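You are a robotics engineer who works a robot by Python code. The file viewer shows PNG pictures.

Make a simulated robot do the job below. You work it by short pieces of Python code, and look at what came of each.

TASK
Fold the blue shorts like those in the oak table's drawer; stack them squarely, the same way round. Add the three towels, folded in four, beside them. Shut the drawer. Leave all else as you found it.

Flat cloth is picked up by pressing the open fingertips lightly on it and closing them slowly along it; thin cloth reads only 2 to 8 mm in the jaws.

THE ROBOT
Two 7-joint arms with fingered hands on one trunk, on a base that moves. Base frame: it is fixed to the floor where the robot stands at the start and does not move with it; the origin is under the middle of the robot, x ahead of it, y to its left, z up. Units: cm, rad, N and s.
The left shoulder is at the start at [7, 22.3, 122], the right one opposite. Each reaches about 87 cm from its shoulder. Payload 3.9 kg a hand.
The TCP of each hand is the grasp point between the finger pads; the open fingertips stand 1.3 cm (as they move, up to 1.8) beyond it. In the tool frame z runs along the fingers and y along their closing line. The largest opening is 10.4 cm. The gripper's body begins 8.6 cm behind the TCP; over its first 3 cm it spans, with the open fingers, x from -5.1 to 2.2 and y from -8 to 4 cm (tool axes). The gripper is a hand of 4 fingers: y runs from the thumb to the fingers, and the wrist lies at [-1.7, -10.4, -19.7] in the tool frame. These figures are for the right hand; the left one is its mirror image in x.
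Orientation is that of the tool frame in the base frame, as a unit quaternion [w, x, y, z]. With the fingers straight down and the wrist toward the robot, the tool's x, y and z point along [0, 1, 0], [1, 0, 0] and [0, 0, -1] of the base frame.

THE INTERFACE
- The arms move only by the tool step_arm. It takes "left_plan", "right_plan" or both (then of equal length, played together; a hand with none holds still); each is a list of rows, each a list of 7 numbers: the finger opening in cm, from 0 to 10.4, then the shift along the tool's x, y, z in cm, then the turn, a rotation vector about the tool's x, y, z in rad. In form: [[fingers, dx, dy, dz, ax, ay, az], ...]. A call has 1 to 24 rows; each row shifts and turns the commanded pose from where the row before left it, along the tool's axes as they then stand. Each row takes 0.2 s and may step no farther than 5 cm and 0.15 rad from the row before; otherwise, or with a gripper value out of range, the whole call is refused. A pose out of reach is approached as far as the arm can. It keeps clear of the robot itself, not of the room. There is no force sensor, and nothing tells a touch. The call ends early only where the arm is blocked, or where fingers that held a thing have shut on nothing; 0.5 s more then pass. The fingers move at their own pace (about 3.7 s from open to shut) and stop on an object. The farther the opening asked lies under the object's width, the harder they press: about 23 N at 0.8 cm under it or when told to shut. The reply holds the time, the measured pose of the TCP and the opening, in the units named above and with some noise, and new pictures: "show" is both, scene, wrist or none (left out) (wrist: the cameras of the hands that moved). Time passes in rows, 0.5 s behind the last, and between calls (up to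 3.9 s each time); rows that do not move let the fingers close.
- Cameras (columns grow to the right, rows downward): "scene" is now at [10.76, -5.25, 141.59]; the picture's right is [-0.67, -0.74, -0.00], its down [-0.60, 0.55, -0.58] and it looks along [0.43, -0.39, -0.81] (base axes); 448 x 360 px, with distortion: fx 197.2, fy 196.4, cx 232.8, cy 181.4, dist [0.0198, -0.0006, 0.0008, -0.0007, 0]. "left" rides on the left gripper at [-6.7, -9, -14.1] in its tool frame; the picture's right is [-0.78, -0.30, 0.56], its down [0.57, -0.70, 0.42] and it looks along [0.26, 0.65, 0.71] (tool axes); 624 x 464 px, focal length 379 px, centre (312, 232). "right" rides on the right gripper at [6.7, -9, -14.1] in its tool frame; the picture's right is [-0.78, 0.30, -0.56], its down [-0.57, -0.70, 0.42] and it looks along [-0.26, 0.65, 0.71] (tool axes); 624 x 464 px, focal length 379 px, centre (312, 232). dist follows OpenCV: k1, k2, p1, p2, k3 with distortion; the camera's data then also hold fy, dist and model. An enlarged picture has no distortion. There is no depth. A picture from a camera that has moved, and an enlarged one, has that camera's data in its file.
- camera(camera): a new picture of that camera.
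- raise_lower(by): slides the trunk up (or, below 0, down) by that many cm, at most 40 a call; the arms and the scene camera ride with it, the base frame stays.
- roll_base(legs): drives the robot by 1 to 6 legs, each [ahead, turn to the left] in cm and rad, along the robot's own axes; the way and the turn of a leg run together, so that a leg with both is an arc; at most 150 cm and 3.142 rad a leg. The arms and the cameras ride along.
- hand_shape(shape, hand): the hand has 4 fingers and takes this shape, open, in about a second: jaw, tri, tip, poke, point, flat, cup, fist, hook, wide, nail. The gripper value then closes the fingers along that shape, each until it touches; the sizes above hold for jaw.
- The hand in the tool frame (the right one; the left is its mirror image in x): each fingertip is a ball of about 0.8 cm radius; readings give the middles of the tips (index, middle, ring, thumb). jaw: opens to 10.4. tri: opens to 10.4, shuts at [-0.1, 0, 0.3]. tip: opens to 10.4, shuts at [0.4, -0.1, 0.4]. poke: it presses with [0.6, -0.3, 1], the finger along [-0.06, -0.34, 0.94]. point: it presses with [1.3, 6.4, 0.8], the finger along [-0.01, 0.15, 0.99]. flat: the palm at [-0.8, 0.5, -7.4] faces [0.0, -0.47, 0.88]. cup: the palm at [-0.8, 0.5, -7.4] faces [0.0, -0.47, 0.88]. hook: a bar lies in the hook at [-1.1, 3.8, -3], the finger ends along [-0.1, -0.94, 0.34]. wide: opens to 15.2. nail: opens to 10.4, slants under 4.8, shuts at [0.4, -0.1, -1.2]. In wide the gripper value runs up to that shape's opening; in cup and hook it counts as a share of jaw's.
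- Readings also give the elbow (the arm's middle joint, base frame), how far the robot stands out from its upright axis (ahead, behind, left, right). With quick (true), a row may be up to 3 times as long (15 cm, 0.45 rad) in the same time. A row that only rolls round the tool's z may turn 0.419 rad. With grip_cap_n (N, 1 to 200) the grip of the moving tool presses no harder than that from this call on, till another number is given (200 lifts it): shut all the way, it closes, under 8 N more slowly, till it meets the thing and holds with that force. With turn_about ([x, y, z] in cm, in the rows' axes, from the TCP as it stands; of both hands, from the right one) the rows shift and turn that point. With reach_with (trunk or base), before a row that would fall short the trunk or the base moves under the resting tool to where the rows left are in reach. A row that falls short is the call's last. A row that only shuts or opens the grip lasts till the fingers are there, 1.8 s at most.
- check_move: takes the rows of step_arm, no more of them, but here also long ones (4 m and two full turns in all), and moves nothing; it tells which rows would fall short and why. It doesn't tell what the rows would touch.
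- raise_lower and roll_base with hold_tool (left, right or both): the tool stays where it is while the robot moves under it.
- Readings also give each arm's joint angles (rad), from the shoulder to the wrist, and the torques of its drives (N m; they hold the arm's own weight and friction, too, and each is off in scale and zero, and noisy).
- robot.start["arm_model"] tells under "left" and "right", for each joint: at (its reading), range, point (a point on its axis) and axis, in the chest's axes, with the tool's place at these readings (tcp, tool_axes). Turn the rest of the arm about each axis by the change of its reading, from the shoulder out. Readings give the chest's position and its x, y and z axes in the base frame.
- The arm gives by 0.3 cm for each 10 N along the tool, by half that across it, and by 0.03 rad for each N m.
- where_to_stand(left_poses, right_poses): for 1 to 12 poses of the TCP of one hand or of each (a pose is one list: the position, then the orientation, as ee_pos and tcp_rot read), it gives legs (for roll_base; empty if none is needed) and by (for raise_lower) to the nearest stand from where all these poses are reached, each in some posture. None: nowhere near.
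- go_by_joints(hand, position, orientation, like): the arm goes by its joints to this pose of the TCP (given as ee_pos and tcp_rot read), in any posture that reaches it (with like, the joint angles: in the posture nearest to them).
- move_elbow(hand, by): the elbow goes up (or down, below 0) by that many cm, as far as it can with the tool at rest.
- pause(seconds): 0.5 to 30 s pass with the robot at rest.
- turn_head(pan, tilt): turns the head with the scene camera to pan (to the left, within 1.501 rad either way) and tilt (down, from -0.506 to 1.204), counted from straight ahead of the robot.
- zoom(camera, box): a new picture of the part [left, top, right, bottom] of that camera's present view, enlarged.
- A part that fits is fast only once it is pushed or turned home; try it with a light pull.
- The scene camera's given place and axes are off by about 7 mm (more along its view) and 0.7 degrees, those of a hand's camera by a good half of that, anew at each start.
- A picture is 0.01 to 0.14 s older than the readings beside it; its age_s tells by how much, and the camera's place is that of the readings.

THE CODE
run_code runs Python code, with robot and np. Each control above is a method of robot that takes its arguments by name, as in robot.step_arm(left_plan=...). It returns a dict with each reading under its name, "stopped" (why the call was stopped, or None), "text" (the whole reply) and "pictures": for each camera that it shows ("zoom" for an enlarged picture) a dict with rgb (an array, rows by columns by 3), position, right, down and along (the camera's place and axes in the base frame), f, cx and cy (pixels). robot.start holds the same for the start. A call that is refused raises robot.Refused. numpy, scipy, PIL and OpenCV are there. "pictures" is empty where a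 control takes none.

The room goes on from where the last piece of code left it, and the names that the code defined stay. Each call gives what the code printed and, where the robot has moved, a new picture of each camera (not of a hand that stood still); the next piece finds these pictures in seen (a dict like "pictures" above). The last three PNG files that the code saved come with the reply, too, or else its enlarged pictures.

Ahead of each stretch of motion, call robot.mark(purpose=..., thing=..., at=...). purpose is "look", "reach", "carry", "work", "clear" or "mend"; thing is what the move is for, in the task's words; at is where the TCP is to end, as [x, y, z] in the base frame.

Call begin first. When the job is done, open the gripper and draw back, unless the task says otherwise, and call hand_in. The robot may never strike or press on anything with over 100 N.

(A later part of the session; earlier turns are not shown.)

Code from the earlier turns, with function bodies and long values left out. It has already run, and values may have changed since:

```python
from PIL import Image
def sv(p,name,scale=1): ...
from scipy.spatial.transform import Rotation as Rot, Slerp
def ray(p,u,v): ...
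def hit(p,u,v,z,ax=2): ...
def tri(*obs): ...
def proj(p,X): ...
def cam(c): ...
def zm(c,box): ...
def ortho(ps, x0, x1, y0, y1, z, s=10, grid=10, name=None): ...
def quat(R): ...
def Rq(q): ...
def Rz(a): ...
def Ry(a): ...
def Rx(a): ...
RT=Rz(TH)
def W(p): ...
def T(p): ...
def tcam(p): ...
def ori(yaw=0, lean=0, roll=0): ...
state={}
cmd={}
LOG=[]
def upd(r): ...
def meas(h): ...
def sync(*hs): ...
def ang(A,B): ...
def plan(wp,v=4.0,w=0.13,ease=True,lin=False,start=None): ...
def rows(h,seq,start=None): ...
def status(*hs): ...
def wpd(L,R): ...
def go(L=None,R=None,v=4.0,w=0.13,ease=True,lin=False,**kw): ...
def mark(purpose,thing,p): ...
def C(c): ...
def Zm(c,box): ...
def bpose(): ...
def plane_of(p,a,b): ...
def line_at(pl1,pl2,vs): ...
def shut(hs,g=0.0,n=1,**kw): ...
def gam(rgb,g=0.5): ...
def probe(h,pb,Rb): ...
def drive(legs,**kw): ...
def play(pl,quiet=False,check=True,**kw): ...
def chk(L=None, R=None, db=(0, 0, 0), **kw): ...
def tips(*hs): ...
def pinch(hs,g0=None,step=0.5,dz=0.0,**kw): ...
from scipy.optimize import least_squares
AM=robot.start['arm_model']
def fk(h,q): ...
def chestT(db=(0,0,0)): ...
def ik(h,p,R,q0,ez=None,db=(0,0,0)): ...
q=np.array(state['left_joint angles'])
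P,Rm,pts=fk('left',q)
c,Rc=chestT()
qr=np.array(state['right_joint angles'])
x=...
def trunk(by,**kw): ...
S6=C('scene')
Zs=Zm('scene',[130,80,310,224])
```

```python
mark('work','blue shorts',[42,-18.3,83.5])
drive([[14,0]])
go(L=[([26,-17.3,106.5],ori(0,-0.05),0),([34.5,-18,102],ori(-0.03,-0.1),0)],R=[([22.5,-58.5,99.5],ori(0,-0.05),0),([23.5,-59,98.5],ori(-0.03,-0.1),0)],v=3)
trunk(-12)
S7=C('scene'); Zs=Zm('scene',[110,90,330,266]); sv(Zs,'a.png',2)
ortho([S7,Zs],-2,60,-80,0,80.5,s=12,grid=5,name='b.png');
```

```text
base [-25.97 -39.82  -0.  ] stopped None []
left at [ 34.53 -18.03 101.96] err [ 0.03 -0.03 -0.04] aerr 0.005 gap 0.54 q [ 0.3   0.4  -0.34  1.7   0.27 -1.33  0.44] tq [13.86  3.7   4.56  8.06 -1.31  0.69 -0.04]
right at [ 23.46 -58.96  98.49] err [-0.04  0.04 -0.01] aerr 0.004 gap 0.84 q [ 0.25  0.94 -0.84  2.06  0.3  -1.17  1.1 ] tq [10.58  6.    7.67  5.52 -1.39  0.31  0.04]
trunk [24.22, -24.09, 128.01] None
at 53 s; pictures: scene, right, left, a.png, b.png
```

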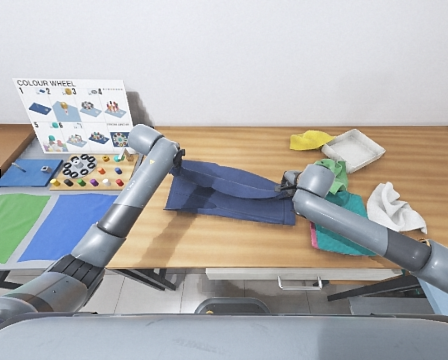

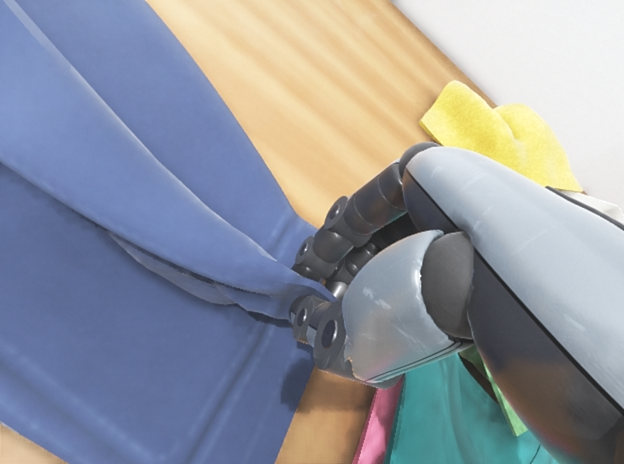

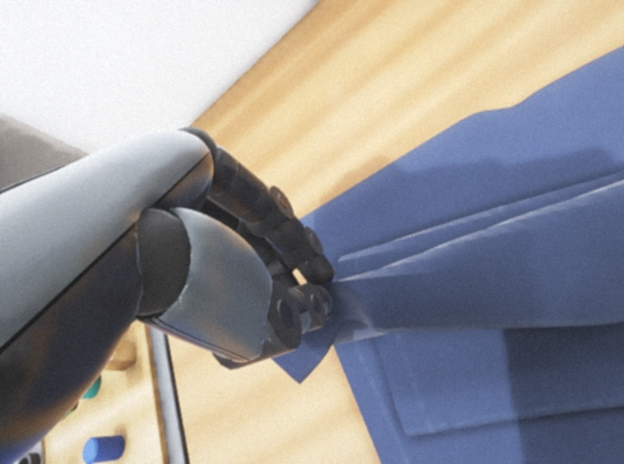

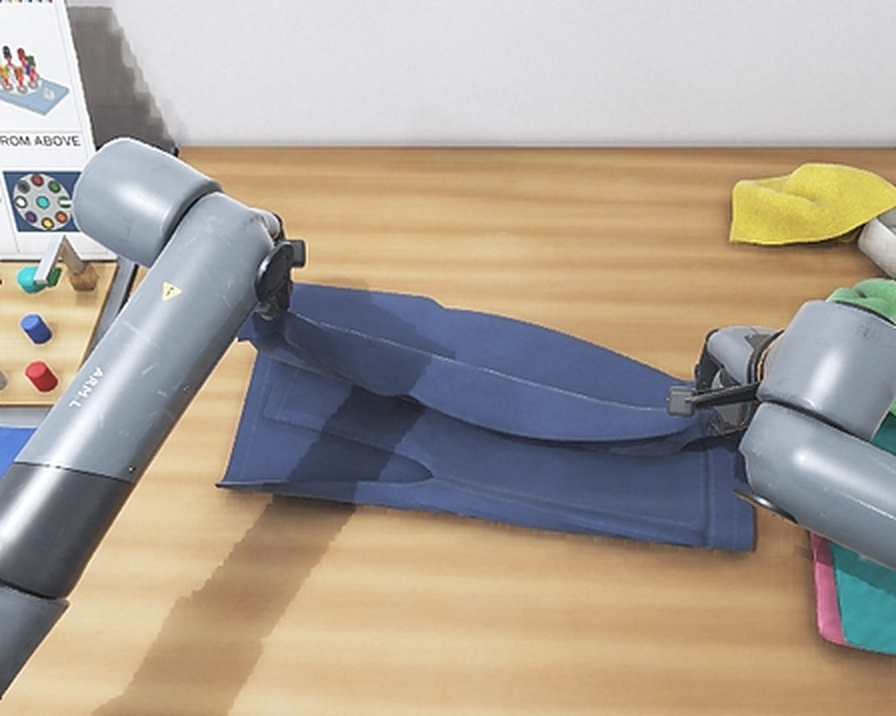

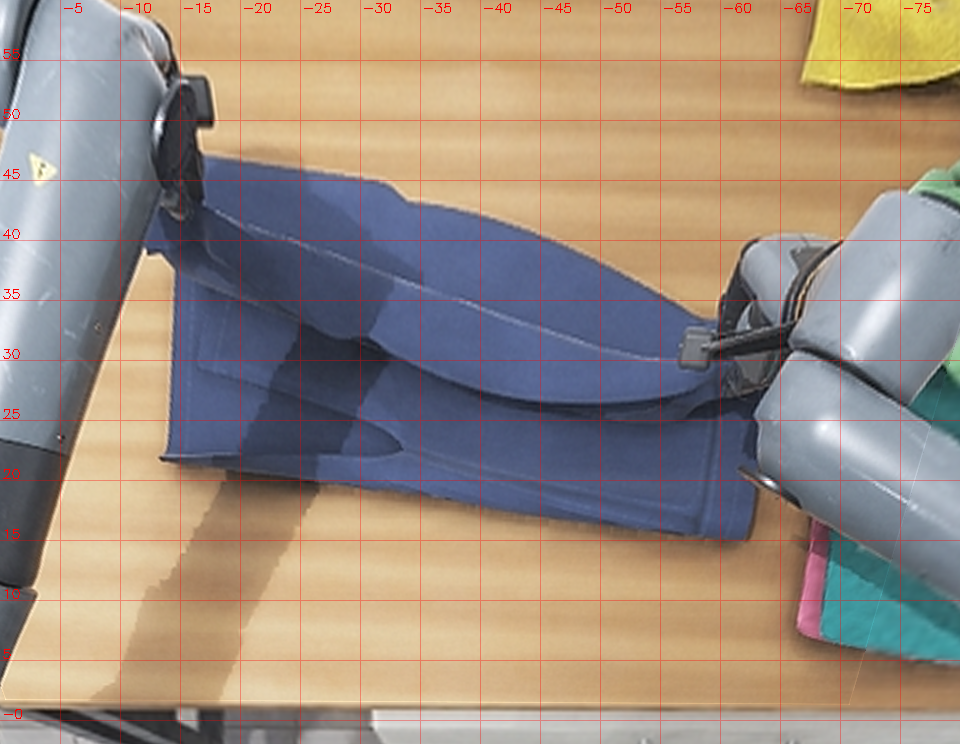

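```python
status()
for dz in (0,5,8):
  for ln in (0,-0.15):
    print(dz,ln)
    chk(L=[([29,-17.8,103],ori(0,ln),0),([22,-17.5,113],ori(0,ln),0),([15.5,-17.3,108],ori(0,ln),0),([42,-18.3,83.5],ori(0,-0.1),0)],
        R=[([20,-59,93],ori(0,0),0),([16,-58.7,100],ori(0,0),0),([12.5,-58.5,97],ori(0,0),0),([29,-59.5,83.5],ori(0,-0.1),0)],db=(0,0,dz))
```

```text
left at [ 34.49 -18.02  90.12] err [0. 0. 0.] aerr 0.000 gap 0.54 q [ 0.3   0.41 -0.34  1.7   0.27 -1.33  0.45] tq [13.53  2.71  4.27  7.61 -1.31  0.72  0.02]
right at [ 23.52 -59.02  86.59] err [0. 0. 0.] aerr 0.000 gap 0.84 q [ 0.25  0.94 -0.84  2.06  0.3  -1.17  1.1 ] tq [ 9.86  4.42  7.2   5.19 -1.35  0.53  0.05]
0 0
28 rows; ['left hand would fall short: row 10, 11, 12, 13, 14 (row 10: joint 4, 6 at its end (1 is at the shoulder); short by 1.4 cm and 0.0 rad; another posture of the arm reaches the last pose; with reach_with the robot looks for a place from which the rows are in reach)']
0 -0.15
28 rows; ['left hand would fall short: row 11, 12, 13 (row 11: joint 4, 6 at its end (1 is at the shoulder); short by 2.9 cm and 0.0 rad; another posture of the arm reaches the last pose; with reach_with the robot looks for a place from which the rows are in reach)']
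5 0
27 rows; ["left hand would fall short: row 11 (row 11: the arm would meet the robot's body; short by 0.8 cm and 0.0 rad; another posture of the arm reaches the last pose; with reach_with the robot looks for a place from which the rows are in reach)"]
5 -0.15
27 rows; ['every row is in reach']
8 0
26 rows; ['every row is in reach']
8 -0.15
26 rows; ['every row is in reach']
at 53 s; pictures: scene
```

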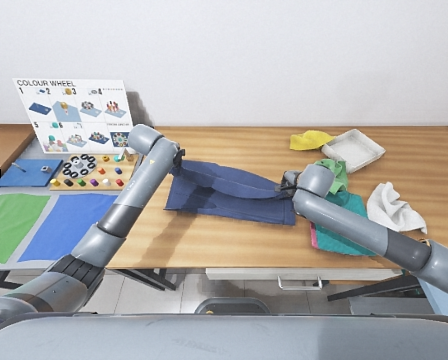

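```python
mark('mend','blue shorts',[16,-17.3,108])
trunk(7)
go(L=[([29,-17.8,106],ori(0,-0.1),0),([22,-17.5,112.5],ori(0,-0.1),0),([15.5,-17.3,108],ori(0,-0.1),0)],
   R=[([20,-59,97.5],ori(0,-0.05),0),([15.5,-58.7,100],ori(0,0),0),([12.5,-58.5,97.5],ori(0,0),0)],v=2.5)
S7=C('scene'); Zs=Zm('scene',[120,100,320,260]); sv(Zs,'a.png',2)
ortho([S7,Zs],-2,60,-80,0,80.5,s=12,grid=5,name='b.png');
```

```text
trunk [24.3, -24.12, 134.93] None
left at [ 15.51 -17.32 108.17] err [ 0.01 -0.02  0.17] aerr 0.006 gap 0.54 q [-0.11  0.31 -0.24  2.51  0.1  -1.8   0.38] tq [ 7.11  1.37  1.82  7.3  -1.05  0.53  0.04]
right at [ 12.49 -58.49  97.55] err [-0.01  0.01  0.05] aerr 0.003 gap 0.84 q [-0.1   1.14 -0.81  2.45 -0.02 -1.17  1.26] tq [ 5.65  5.87  5.9   6.33 -1.43  0.29  0.01]
at 59 s; pictures: scene, right, left, a.png, b.png
```

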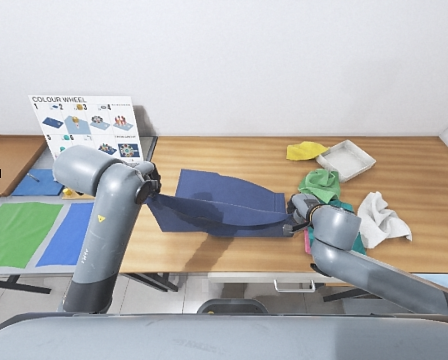

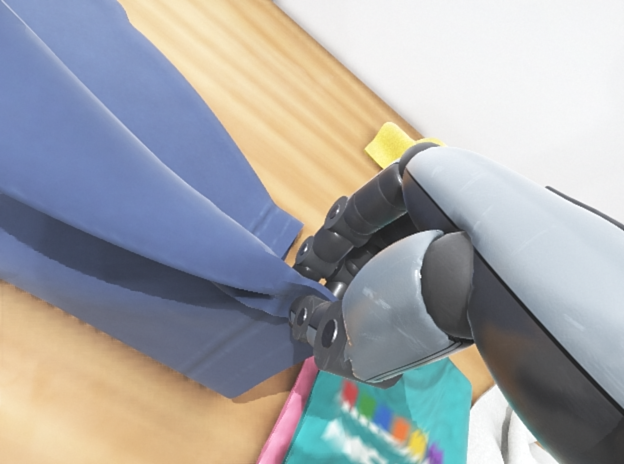

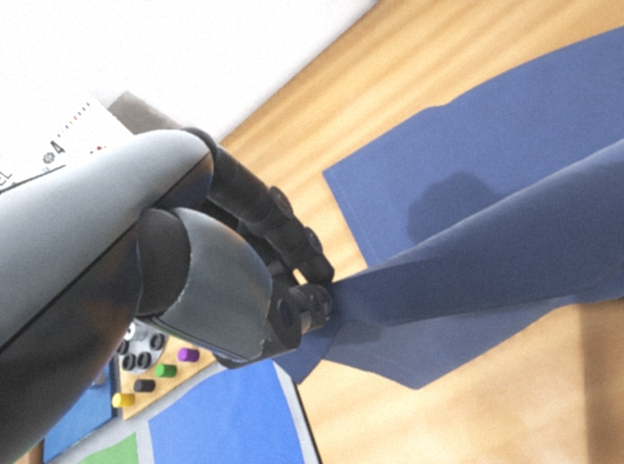

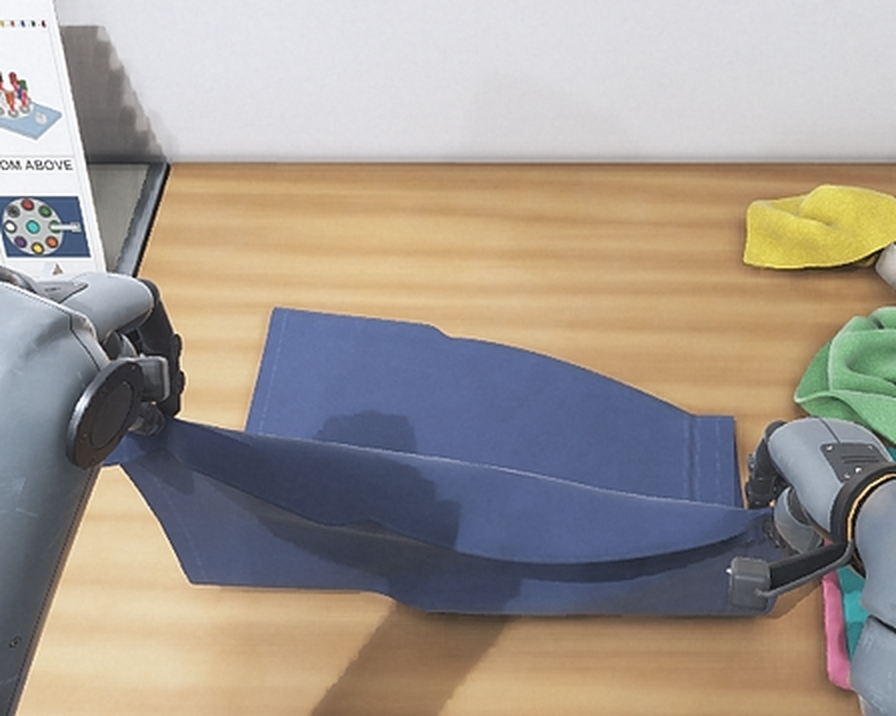

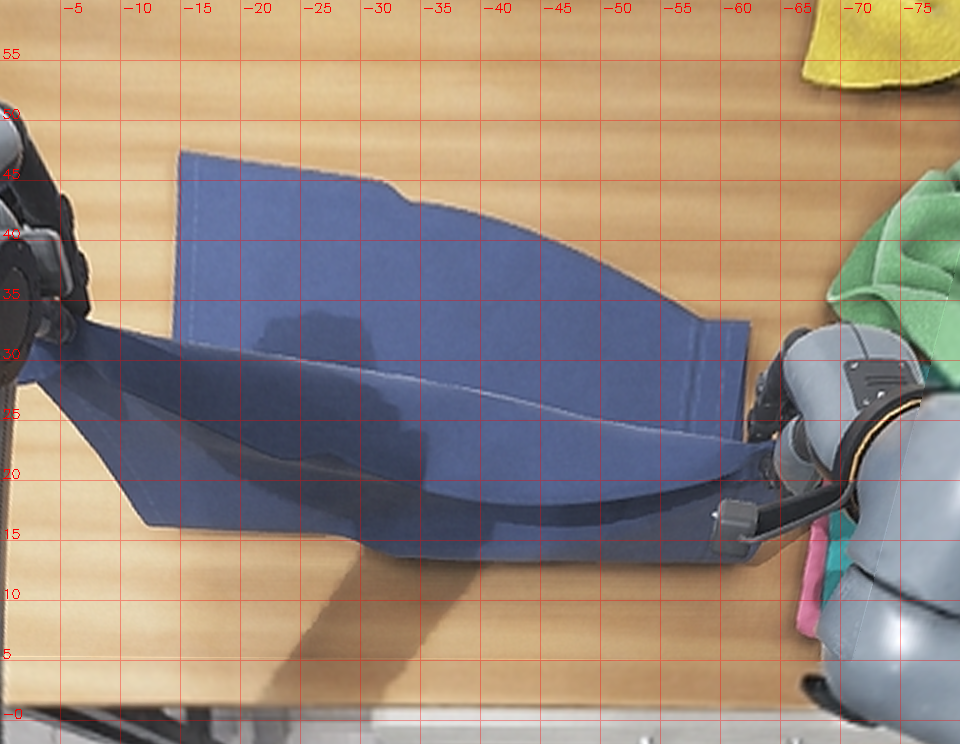

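```python
mark('work','blue shorts',[41.3,-18.3,83.8])
go(L=[([41.3,-18.3,83.8],ori(-0.1,-0.15),0)],R=[([28.3,-59.3,83.5],ori(-0.1,-0.2),0)],v=2.3)
S7=C('scene'); Zs=Zm('scene',[130,110,320,262]); sv(Zs,'a.png',2)
ortho([S7,Zs],-2,60,-80,0,81,s=12,grid=5,name='b.png');
```

```text
left at [ 41.23 -18.28  83.8 ] err [-0.07  0.02  0.  ] aerr 0.003 gap 0.51 q [ 0.57  0.22 -0.33  0.92  0.3  -0.92  0.22] tq [18.09  3.81  2.52  8.04 -1.01  0.71 -0.05]
right at [ 28.34 -59.29  83.58] err [0.04 0.01 0.08] aerr 0.006 gap 0.84 q [ 0.37  0.71 -0.92  1.59  0.35 -1.03  1.05] tq [12.48  5.03  7.37  5.25 -1.23  0.34  0.04]
at 64 s; pictures: scene, right, left, a.png, b.png
```

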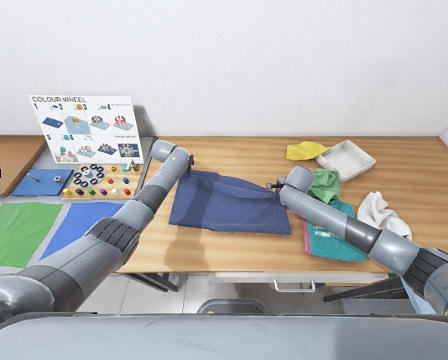

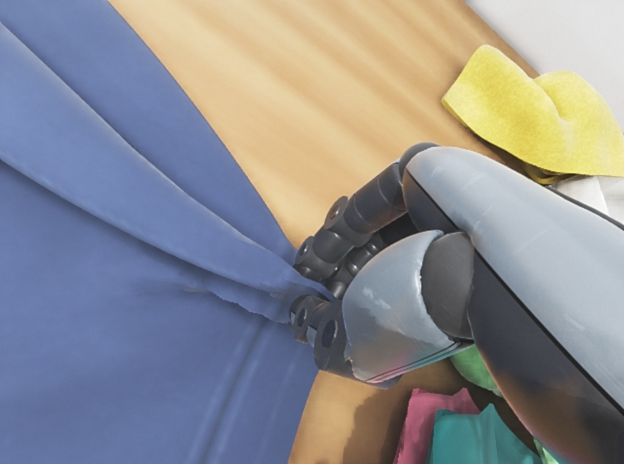

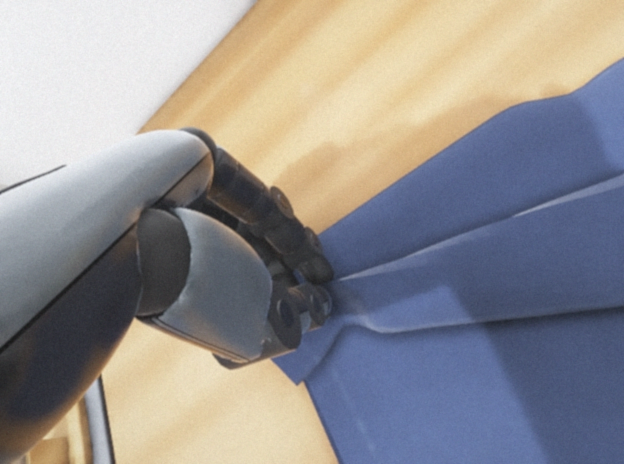

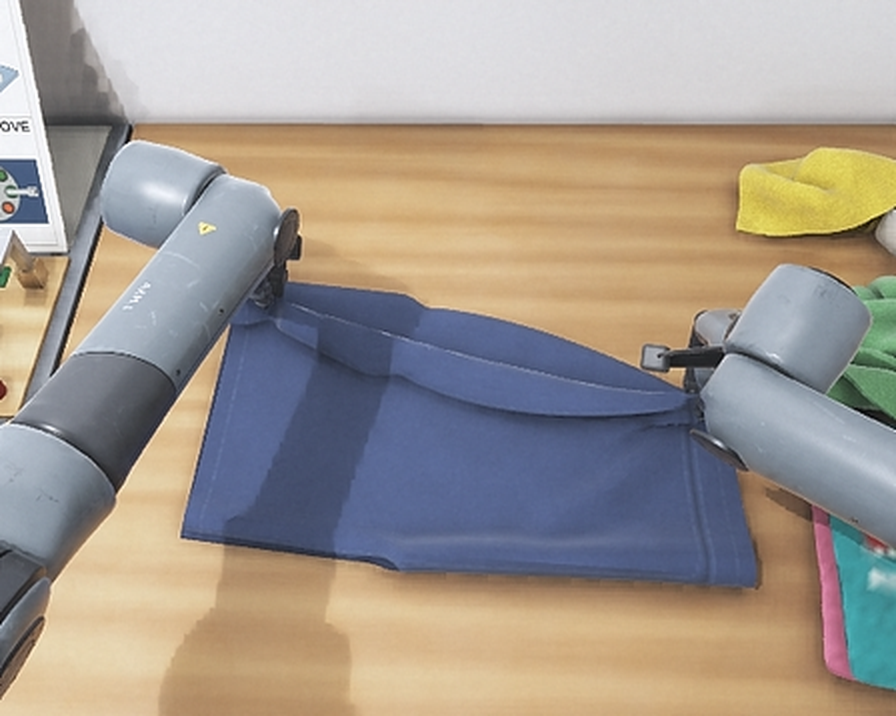

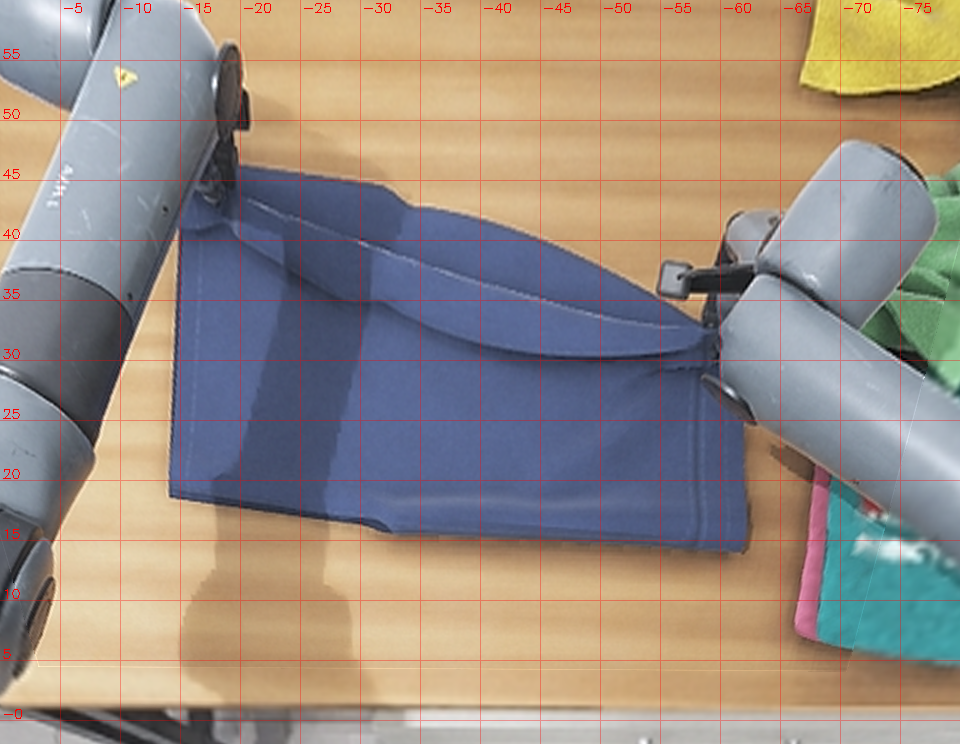

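```python
mark('clear','blue shorts',[43,-18.3,91])
shut(['left','right'],3.0,quiet=True)
go(L=[([43,-18.3,85],ori(-0.1,-0.05),3.5),([44,-18.3,91],ori(-0.1,0.2),5)],R=[([30,-59.3,84.7],ori(-0.1,-0.1),3.5),([31.5,-59.3,91],ori(-0.1,0.1),5)],v=[1.2,2.5])
S7=C('scene'); Zs=Zm('scene',[130,110,320,262]); sv(Zs,'a.png',2)
ortho([S7,Zs],-2,60,-80,0,81,s=12,grid=5,name='b.png');
```

```text
left at [ 43.98 -18.22  91.12] err [-0.02  0.08  0.12] aerr 0.003 gap 4.83 q [ 0.39  0.25 -0.28  1.26  0.12 -0.74  0.3 ] tq [15.62  3.02  3.06  8.83 -1.07  0.98  0.07]
right at [ 31.55 -59.31  91.08] err [ 0.05 -0.01  0.08] aerr 0.005 gap 4.89 q [ 0.3   0.78 -0.87  1.76  0.03 -0.99  1.21] tq [12.57  3.74  7.04  5.36 -1.26  0.51  0.07]
at 67 s; pictures: scene, right, left, a.png, b.png
```

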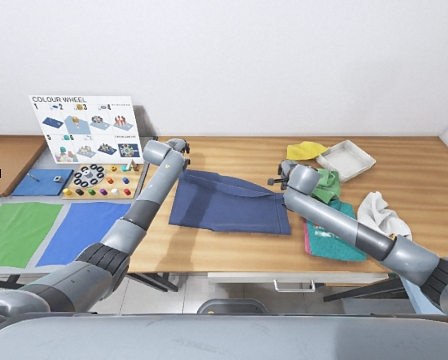

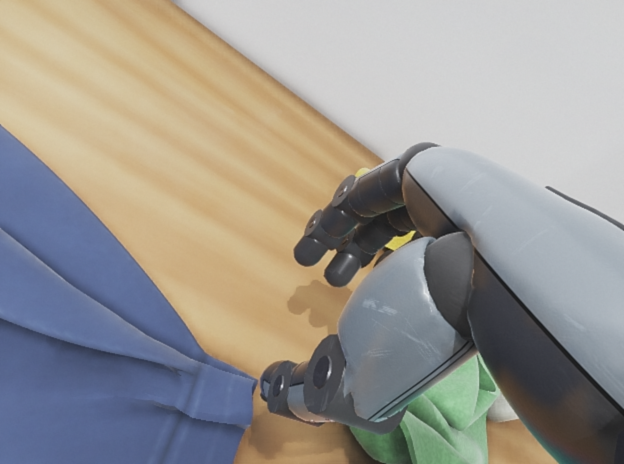

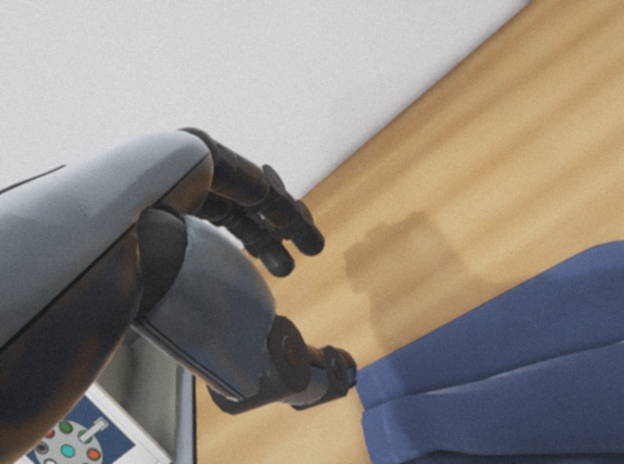

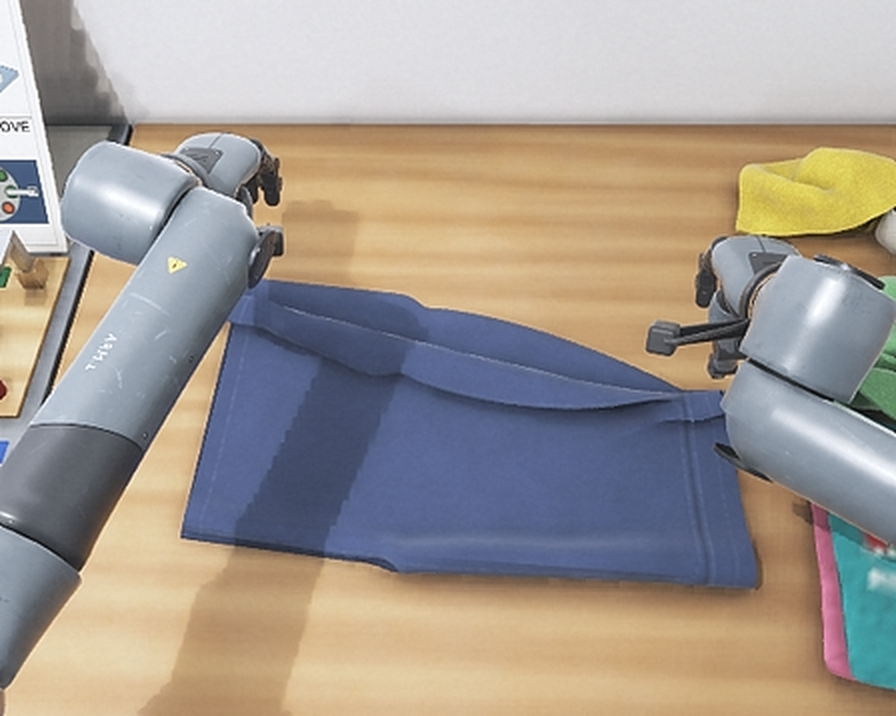

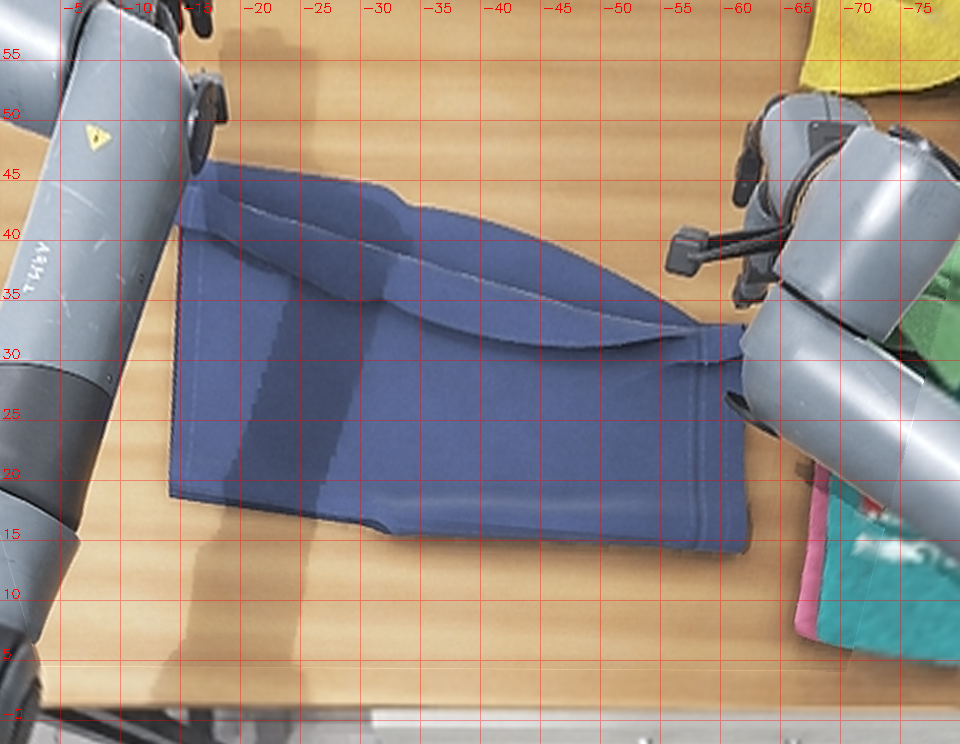

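```python
R7=C('right'); L7=C('left')
Zr=Zm('right',[0,200,300,464]); sv(Zr,'a.png',1.6)
Zl=Zm('left',[330,220,624,464]); sv(Zl,'b.png',1.6)
u,v=proj(S7,[36,-42,81]); Zs=Zm('scene',[u-58,v-40,u+58,v+40]); Image.fromarray(gam(Zs['rgb'],0.75)).resize((Zs['rgb'].shape[1]*5//2,Zs['rgb'].shape[0]*5//2),Image.LANCZOS).save('c.png')
```

```text
at 67 s; pictures: a.png, b.png, c.png
```

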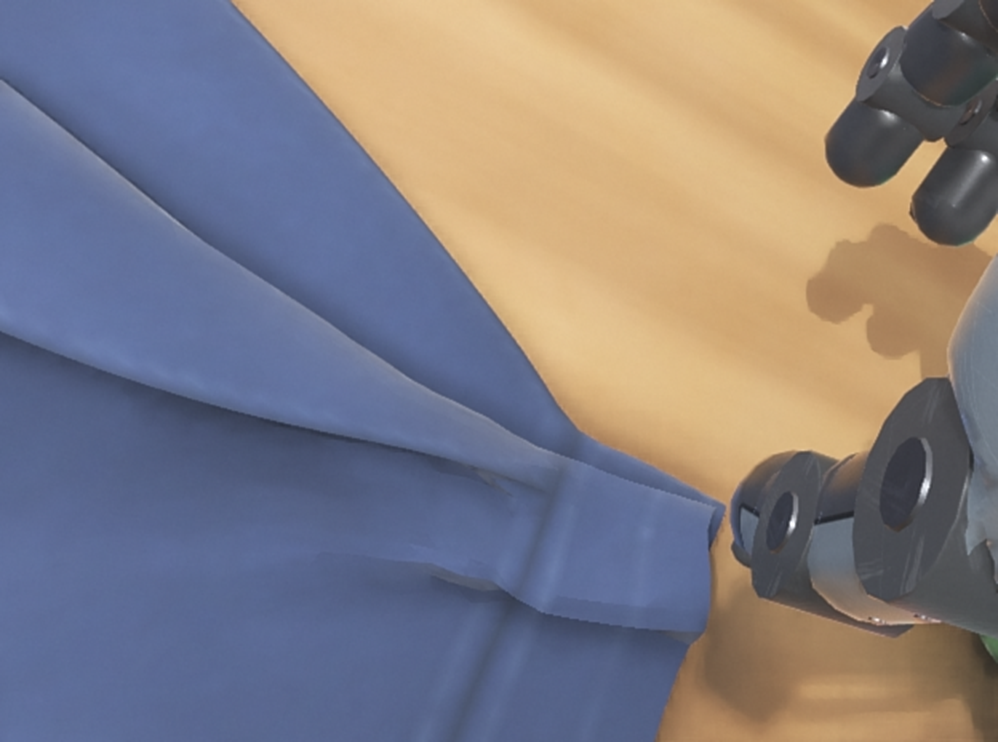

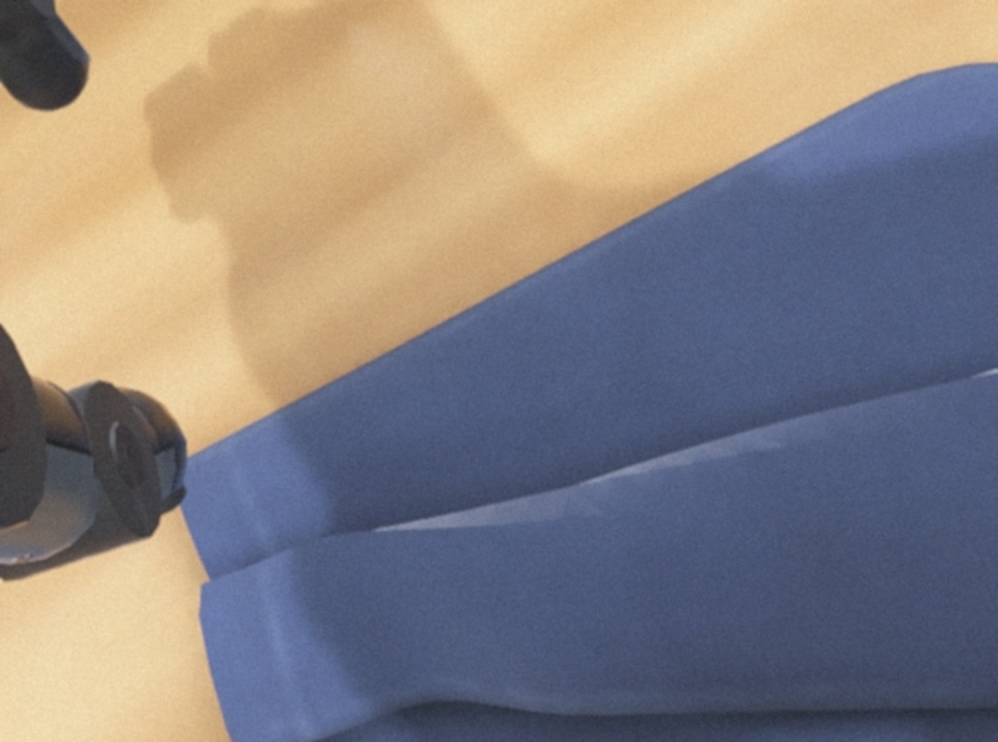

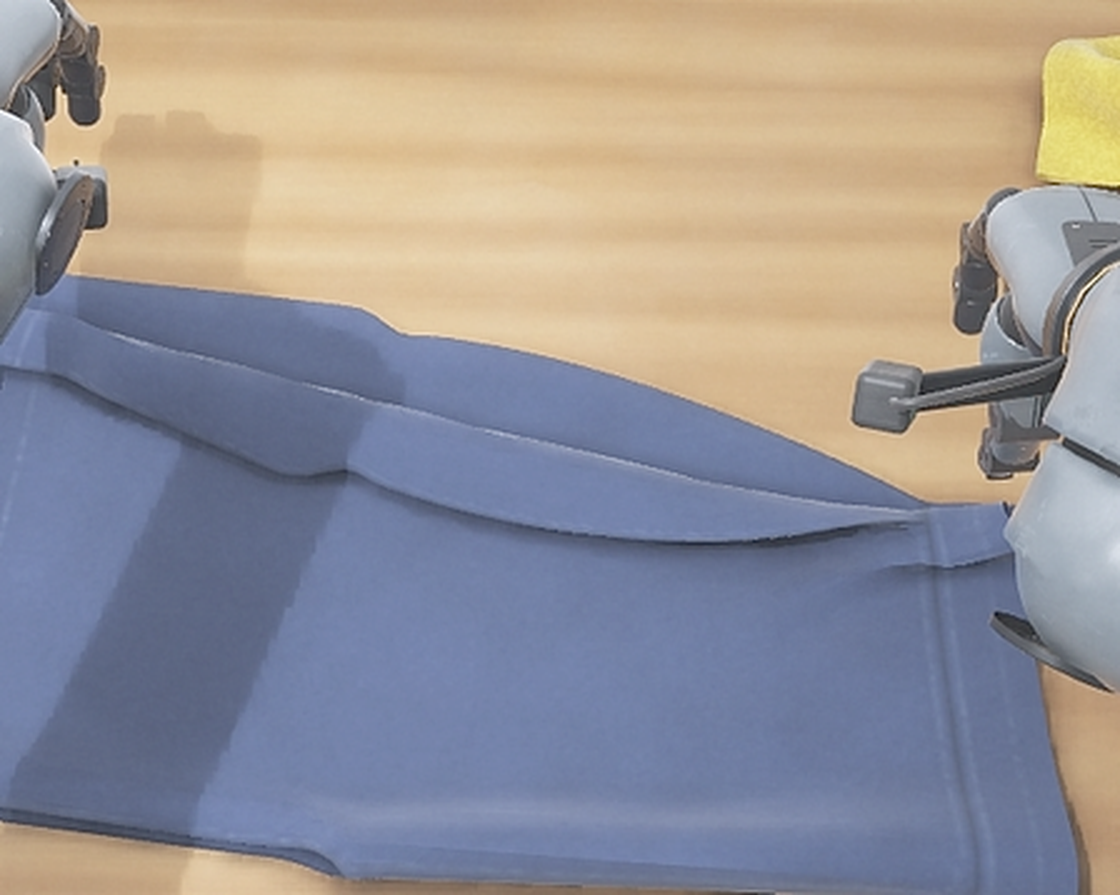

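```python
ZL,ZR=80.2,80.0   # table height as each arm reckons it
def fing(pt,R,g,x=0):  # TCP for the middle of the index/middle tips at pt
    return np.array(pt,float)-R@np.array([x,g/2+0.8,0.38])
RS=ori(-0.28,-0.15); RS2=ori(-0.1,-0.15); n=np.array([0.96,-0.28,0])
l0=fing([34.5,-21.5,ZL+1.7],RS,5); l1=l0+13.5*n; r0=fing([27.8,-44,ZR+1.7],RS2,5); r1=r0+14.5*n
chk(L=[(l0+[-1,0,3],RS,5),(l0,RS,5),(l1,RS,5),(l1+[0,0,5],RS,5)],R=[(r0+[-1,0,3],RS2,5),(r0,RS2,5),(r1,RS2,5),(r1+[0,0,5],RS2,5)],db=(0,0,-8))
mark('mend','blue shorts',l0)
go(L=[(l0+[-0.5,0,10],RS,5)],R=[(r0+[-0.5,0,10],RS2,5)],v=3.5)
trunk(-8)
go(L=[(l0,RS,5)],R=[(r0,RS2,5)],v=1.0); tips()
Zr=Zm('right',[150,130,450,400]); sv(Zr,'a.png',1.4)
Zl=Zm('left',[170,130,470,400]); sv(Zl,'b.png',1.4)
```

```text
15 rows; ['every row is in reach']
left at [ 30.93 -20.55  92.83] err [0.01 0.06 0.06] aerr 0.002 gap 4.83 q [ 0.22  0.34 -0.34  1.71  0.33 -1.3   0.17] tq [13.11  2.27  3.68  7.92 -0.84  0.53 -0.03]
right at [ 24.14 -43.65  92.74] err [0.03 0.03 0.17] aerr 0.006 gap 4.89 q [ 0.43  0.48 -1.    1.83  0.15 -1.45  1.24] tq [12.21 -0.68  6.39  6.45 -1.26  0.35 -0.01]
trunk [24.24, -24.1, 126.97] None
left at [ 31.46 -20.62  82.63] err [ 0.04 -0.   -0.14] aerr 0.006 gap 4.83 q [ 0.23  0.33 -0.35  1.64  0.3  -1.23  0.16] tq [13.17  1.5   3.37  8.41 -1.04  0.7  -0.01]
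right at [ 24.59 -43.7   82.48] err [-0.02 -0.02 -0.09] aerr 0.005 gap 4.89 q [ 0.43  0.47 -1.02  1.76  0.14 -1.39  1.24] tq [12.   -0.5   5.68  6.43 -1.44  0.47  0.04]
left tips z [81.65 81.73 82.19 82.84] tool [[-0.94, 3.22, 0.5], [1.16, 3.19, 0.44], [3.25, 3.27, -0.02], [0.0, -3.34, 0.29]]
right tips z [81.57 81.59 81.97 82.69] tool [[0.97, 3.26, 0.43], [-1.12, 3.2, 0.41], [-3.24, 3.32, 0.01], [0.1, -3.26, 0.28]]
at 71 s; pictures: scene, right, left, a.png, b.png
```

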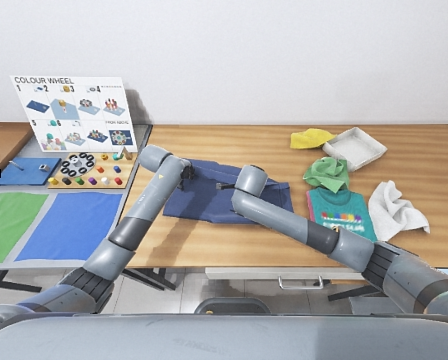

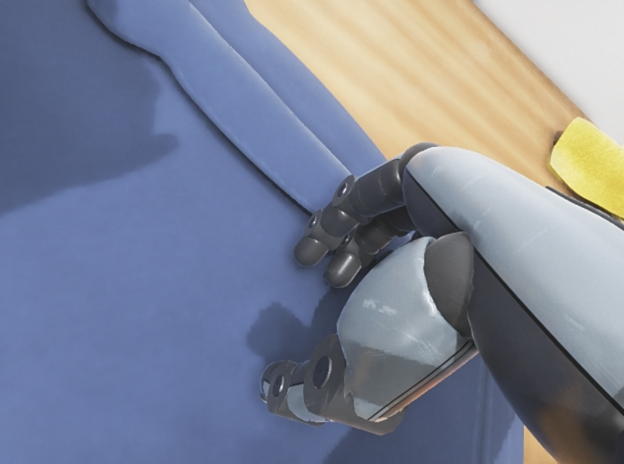

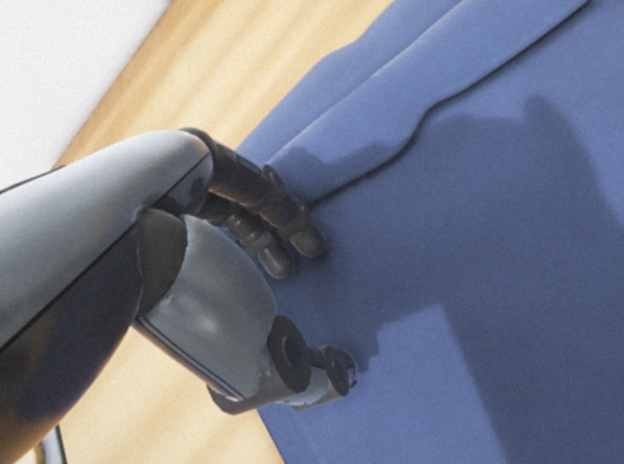

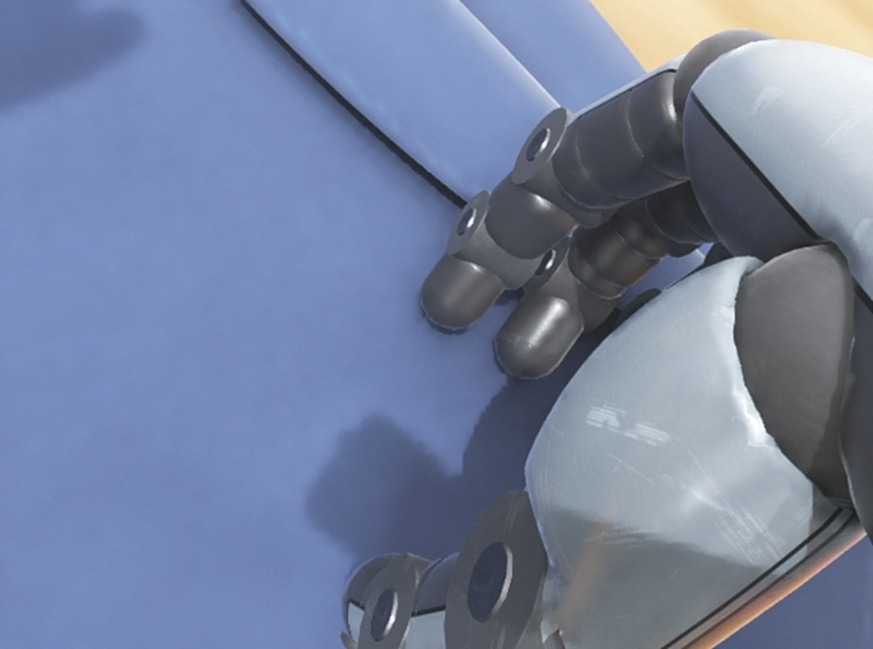

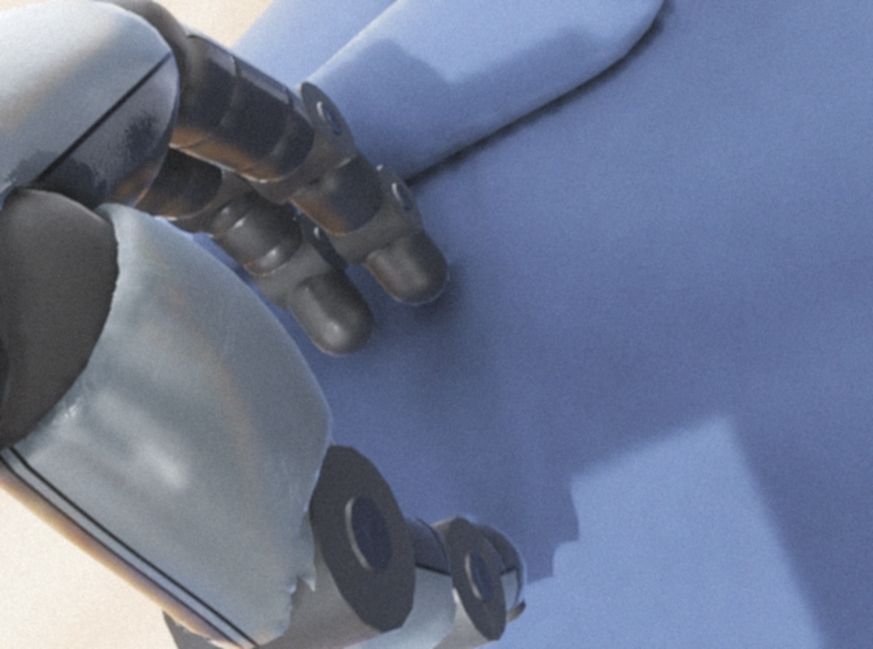

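```python
mark('mend','blue shorts',l1)
dz=np.array([0,0,0.45])
go(L=[(l0+dz+1.0*n,RS,5),(l0+dz+7.5*n,RS,5)],R=[(r0+dz+1.0*n,RS2,5),(r0+dz+8*n,RS2,5)],v=1.2)
S7=C('scene'); Zs=Zm('scene',[130,110,320,262]); sv(Zs,'a.png',2)
```

```text
left at [ 38.65 -22.72  83.22] err [ 0.03 -0.01  0.  ] aerr 0.006 gap 4.89 q [ 0.47  0.27 -0.37  1.33  0.35 -1.17  0.15] tq [15.65  1.87  2.96  7.79 -0.86  0.67 -0.01]
right at [ 32.3  -45.86  82.99] err [ 0.01  0.06 -0.03] aerr 0.005 gap 4.89 q [ 0.57  0.44 -0.94  1.54  0.27 -1.29  1.12] tq [14.43  0.28  6.55  6.15 -1.33  0.46  0.08]
at 73 s; pictures: scene, right, left, a.png
```

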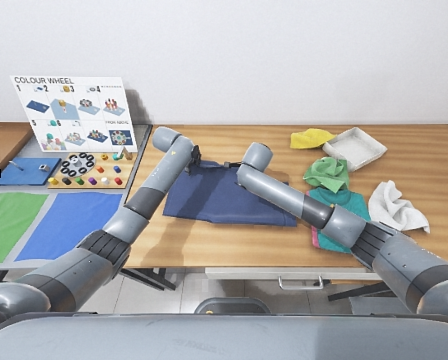

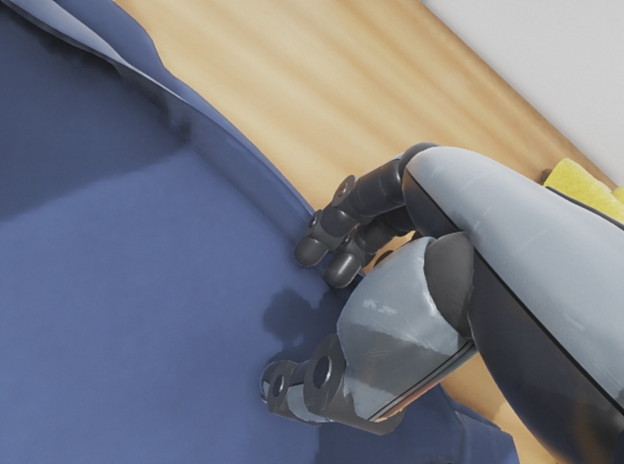

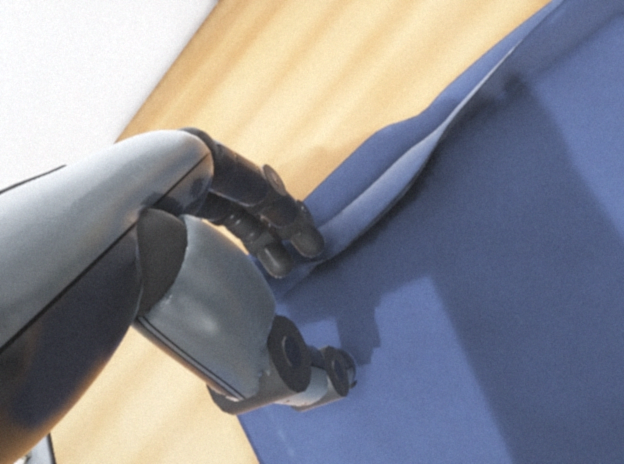

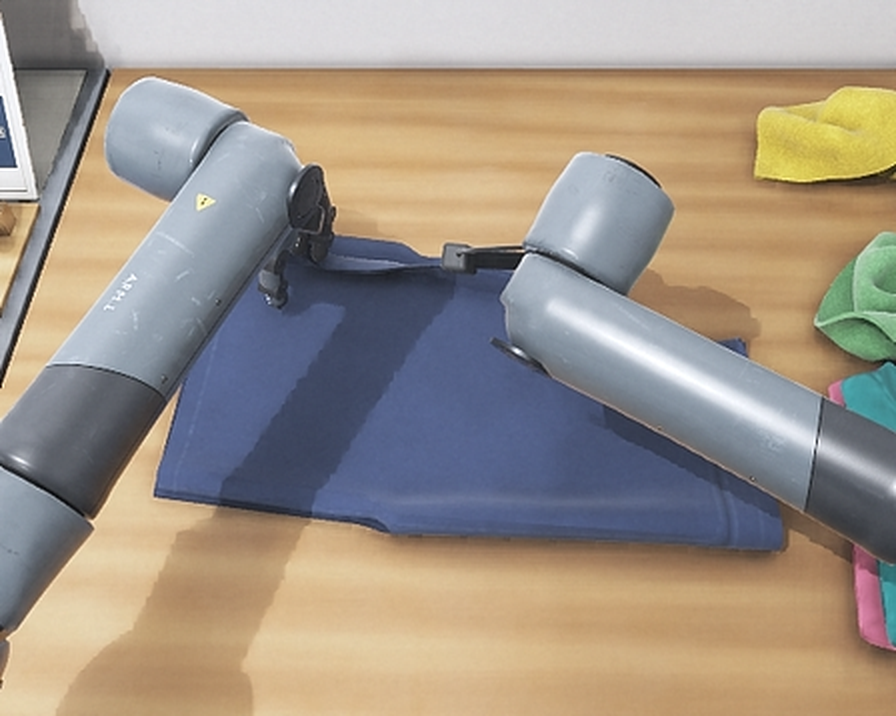

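```python
go(L=[(l1+dz+[0,0,-0.15],RS,5),(l1+[0.5,0,6],ori(-0.28,0),5),([38,-12,93],ori(-0.1,0.1),5)],R=[(r1+dz,RS2,5),(r1+[0.5,-0.5,6],ori(-0.1,0),5),([30,-62,93],ori(0.3,0),5)],v=[1.3,2.5,4])
S7=C('scene'); Zs=Zm('scene',[130,110,320,262]); sv(Zs,'a.png',2)
ortho([S7,Zs],-2,60,-80,0,81,s=12,grid=5,name='b.png');
```

```text
left at [ 38.02 -12.06  92.99] err [ 0.02 -0.06 -0.01] aerr 0.012 gap 4.97 q [ 0.27  0.41 -0.15  1.72  0.32 -1.17  0.2 ] tq [14.25  3.94  3.96  8.12 -0.95  0.81  0.02]
right at [ 30.08 -62.02  92.96] err [ 0.08 -0.02 -0.04] aerr 0.007 gap 4.89 q [ 0.35  1.07 -0.67  2.03  0.67 -0.97  0.62] tq [12.81  6.59  8.97  4.28 -1.13  0.69  0.07]
at 77 s; pictures: scene, right, left, a.png, b.png
```

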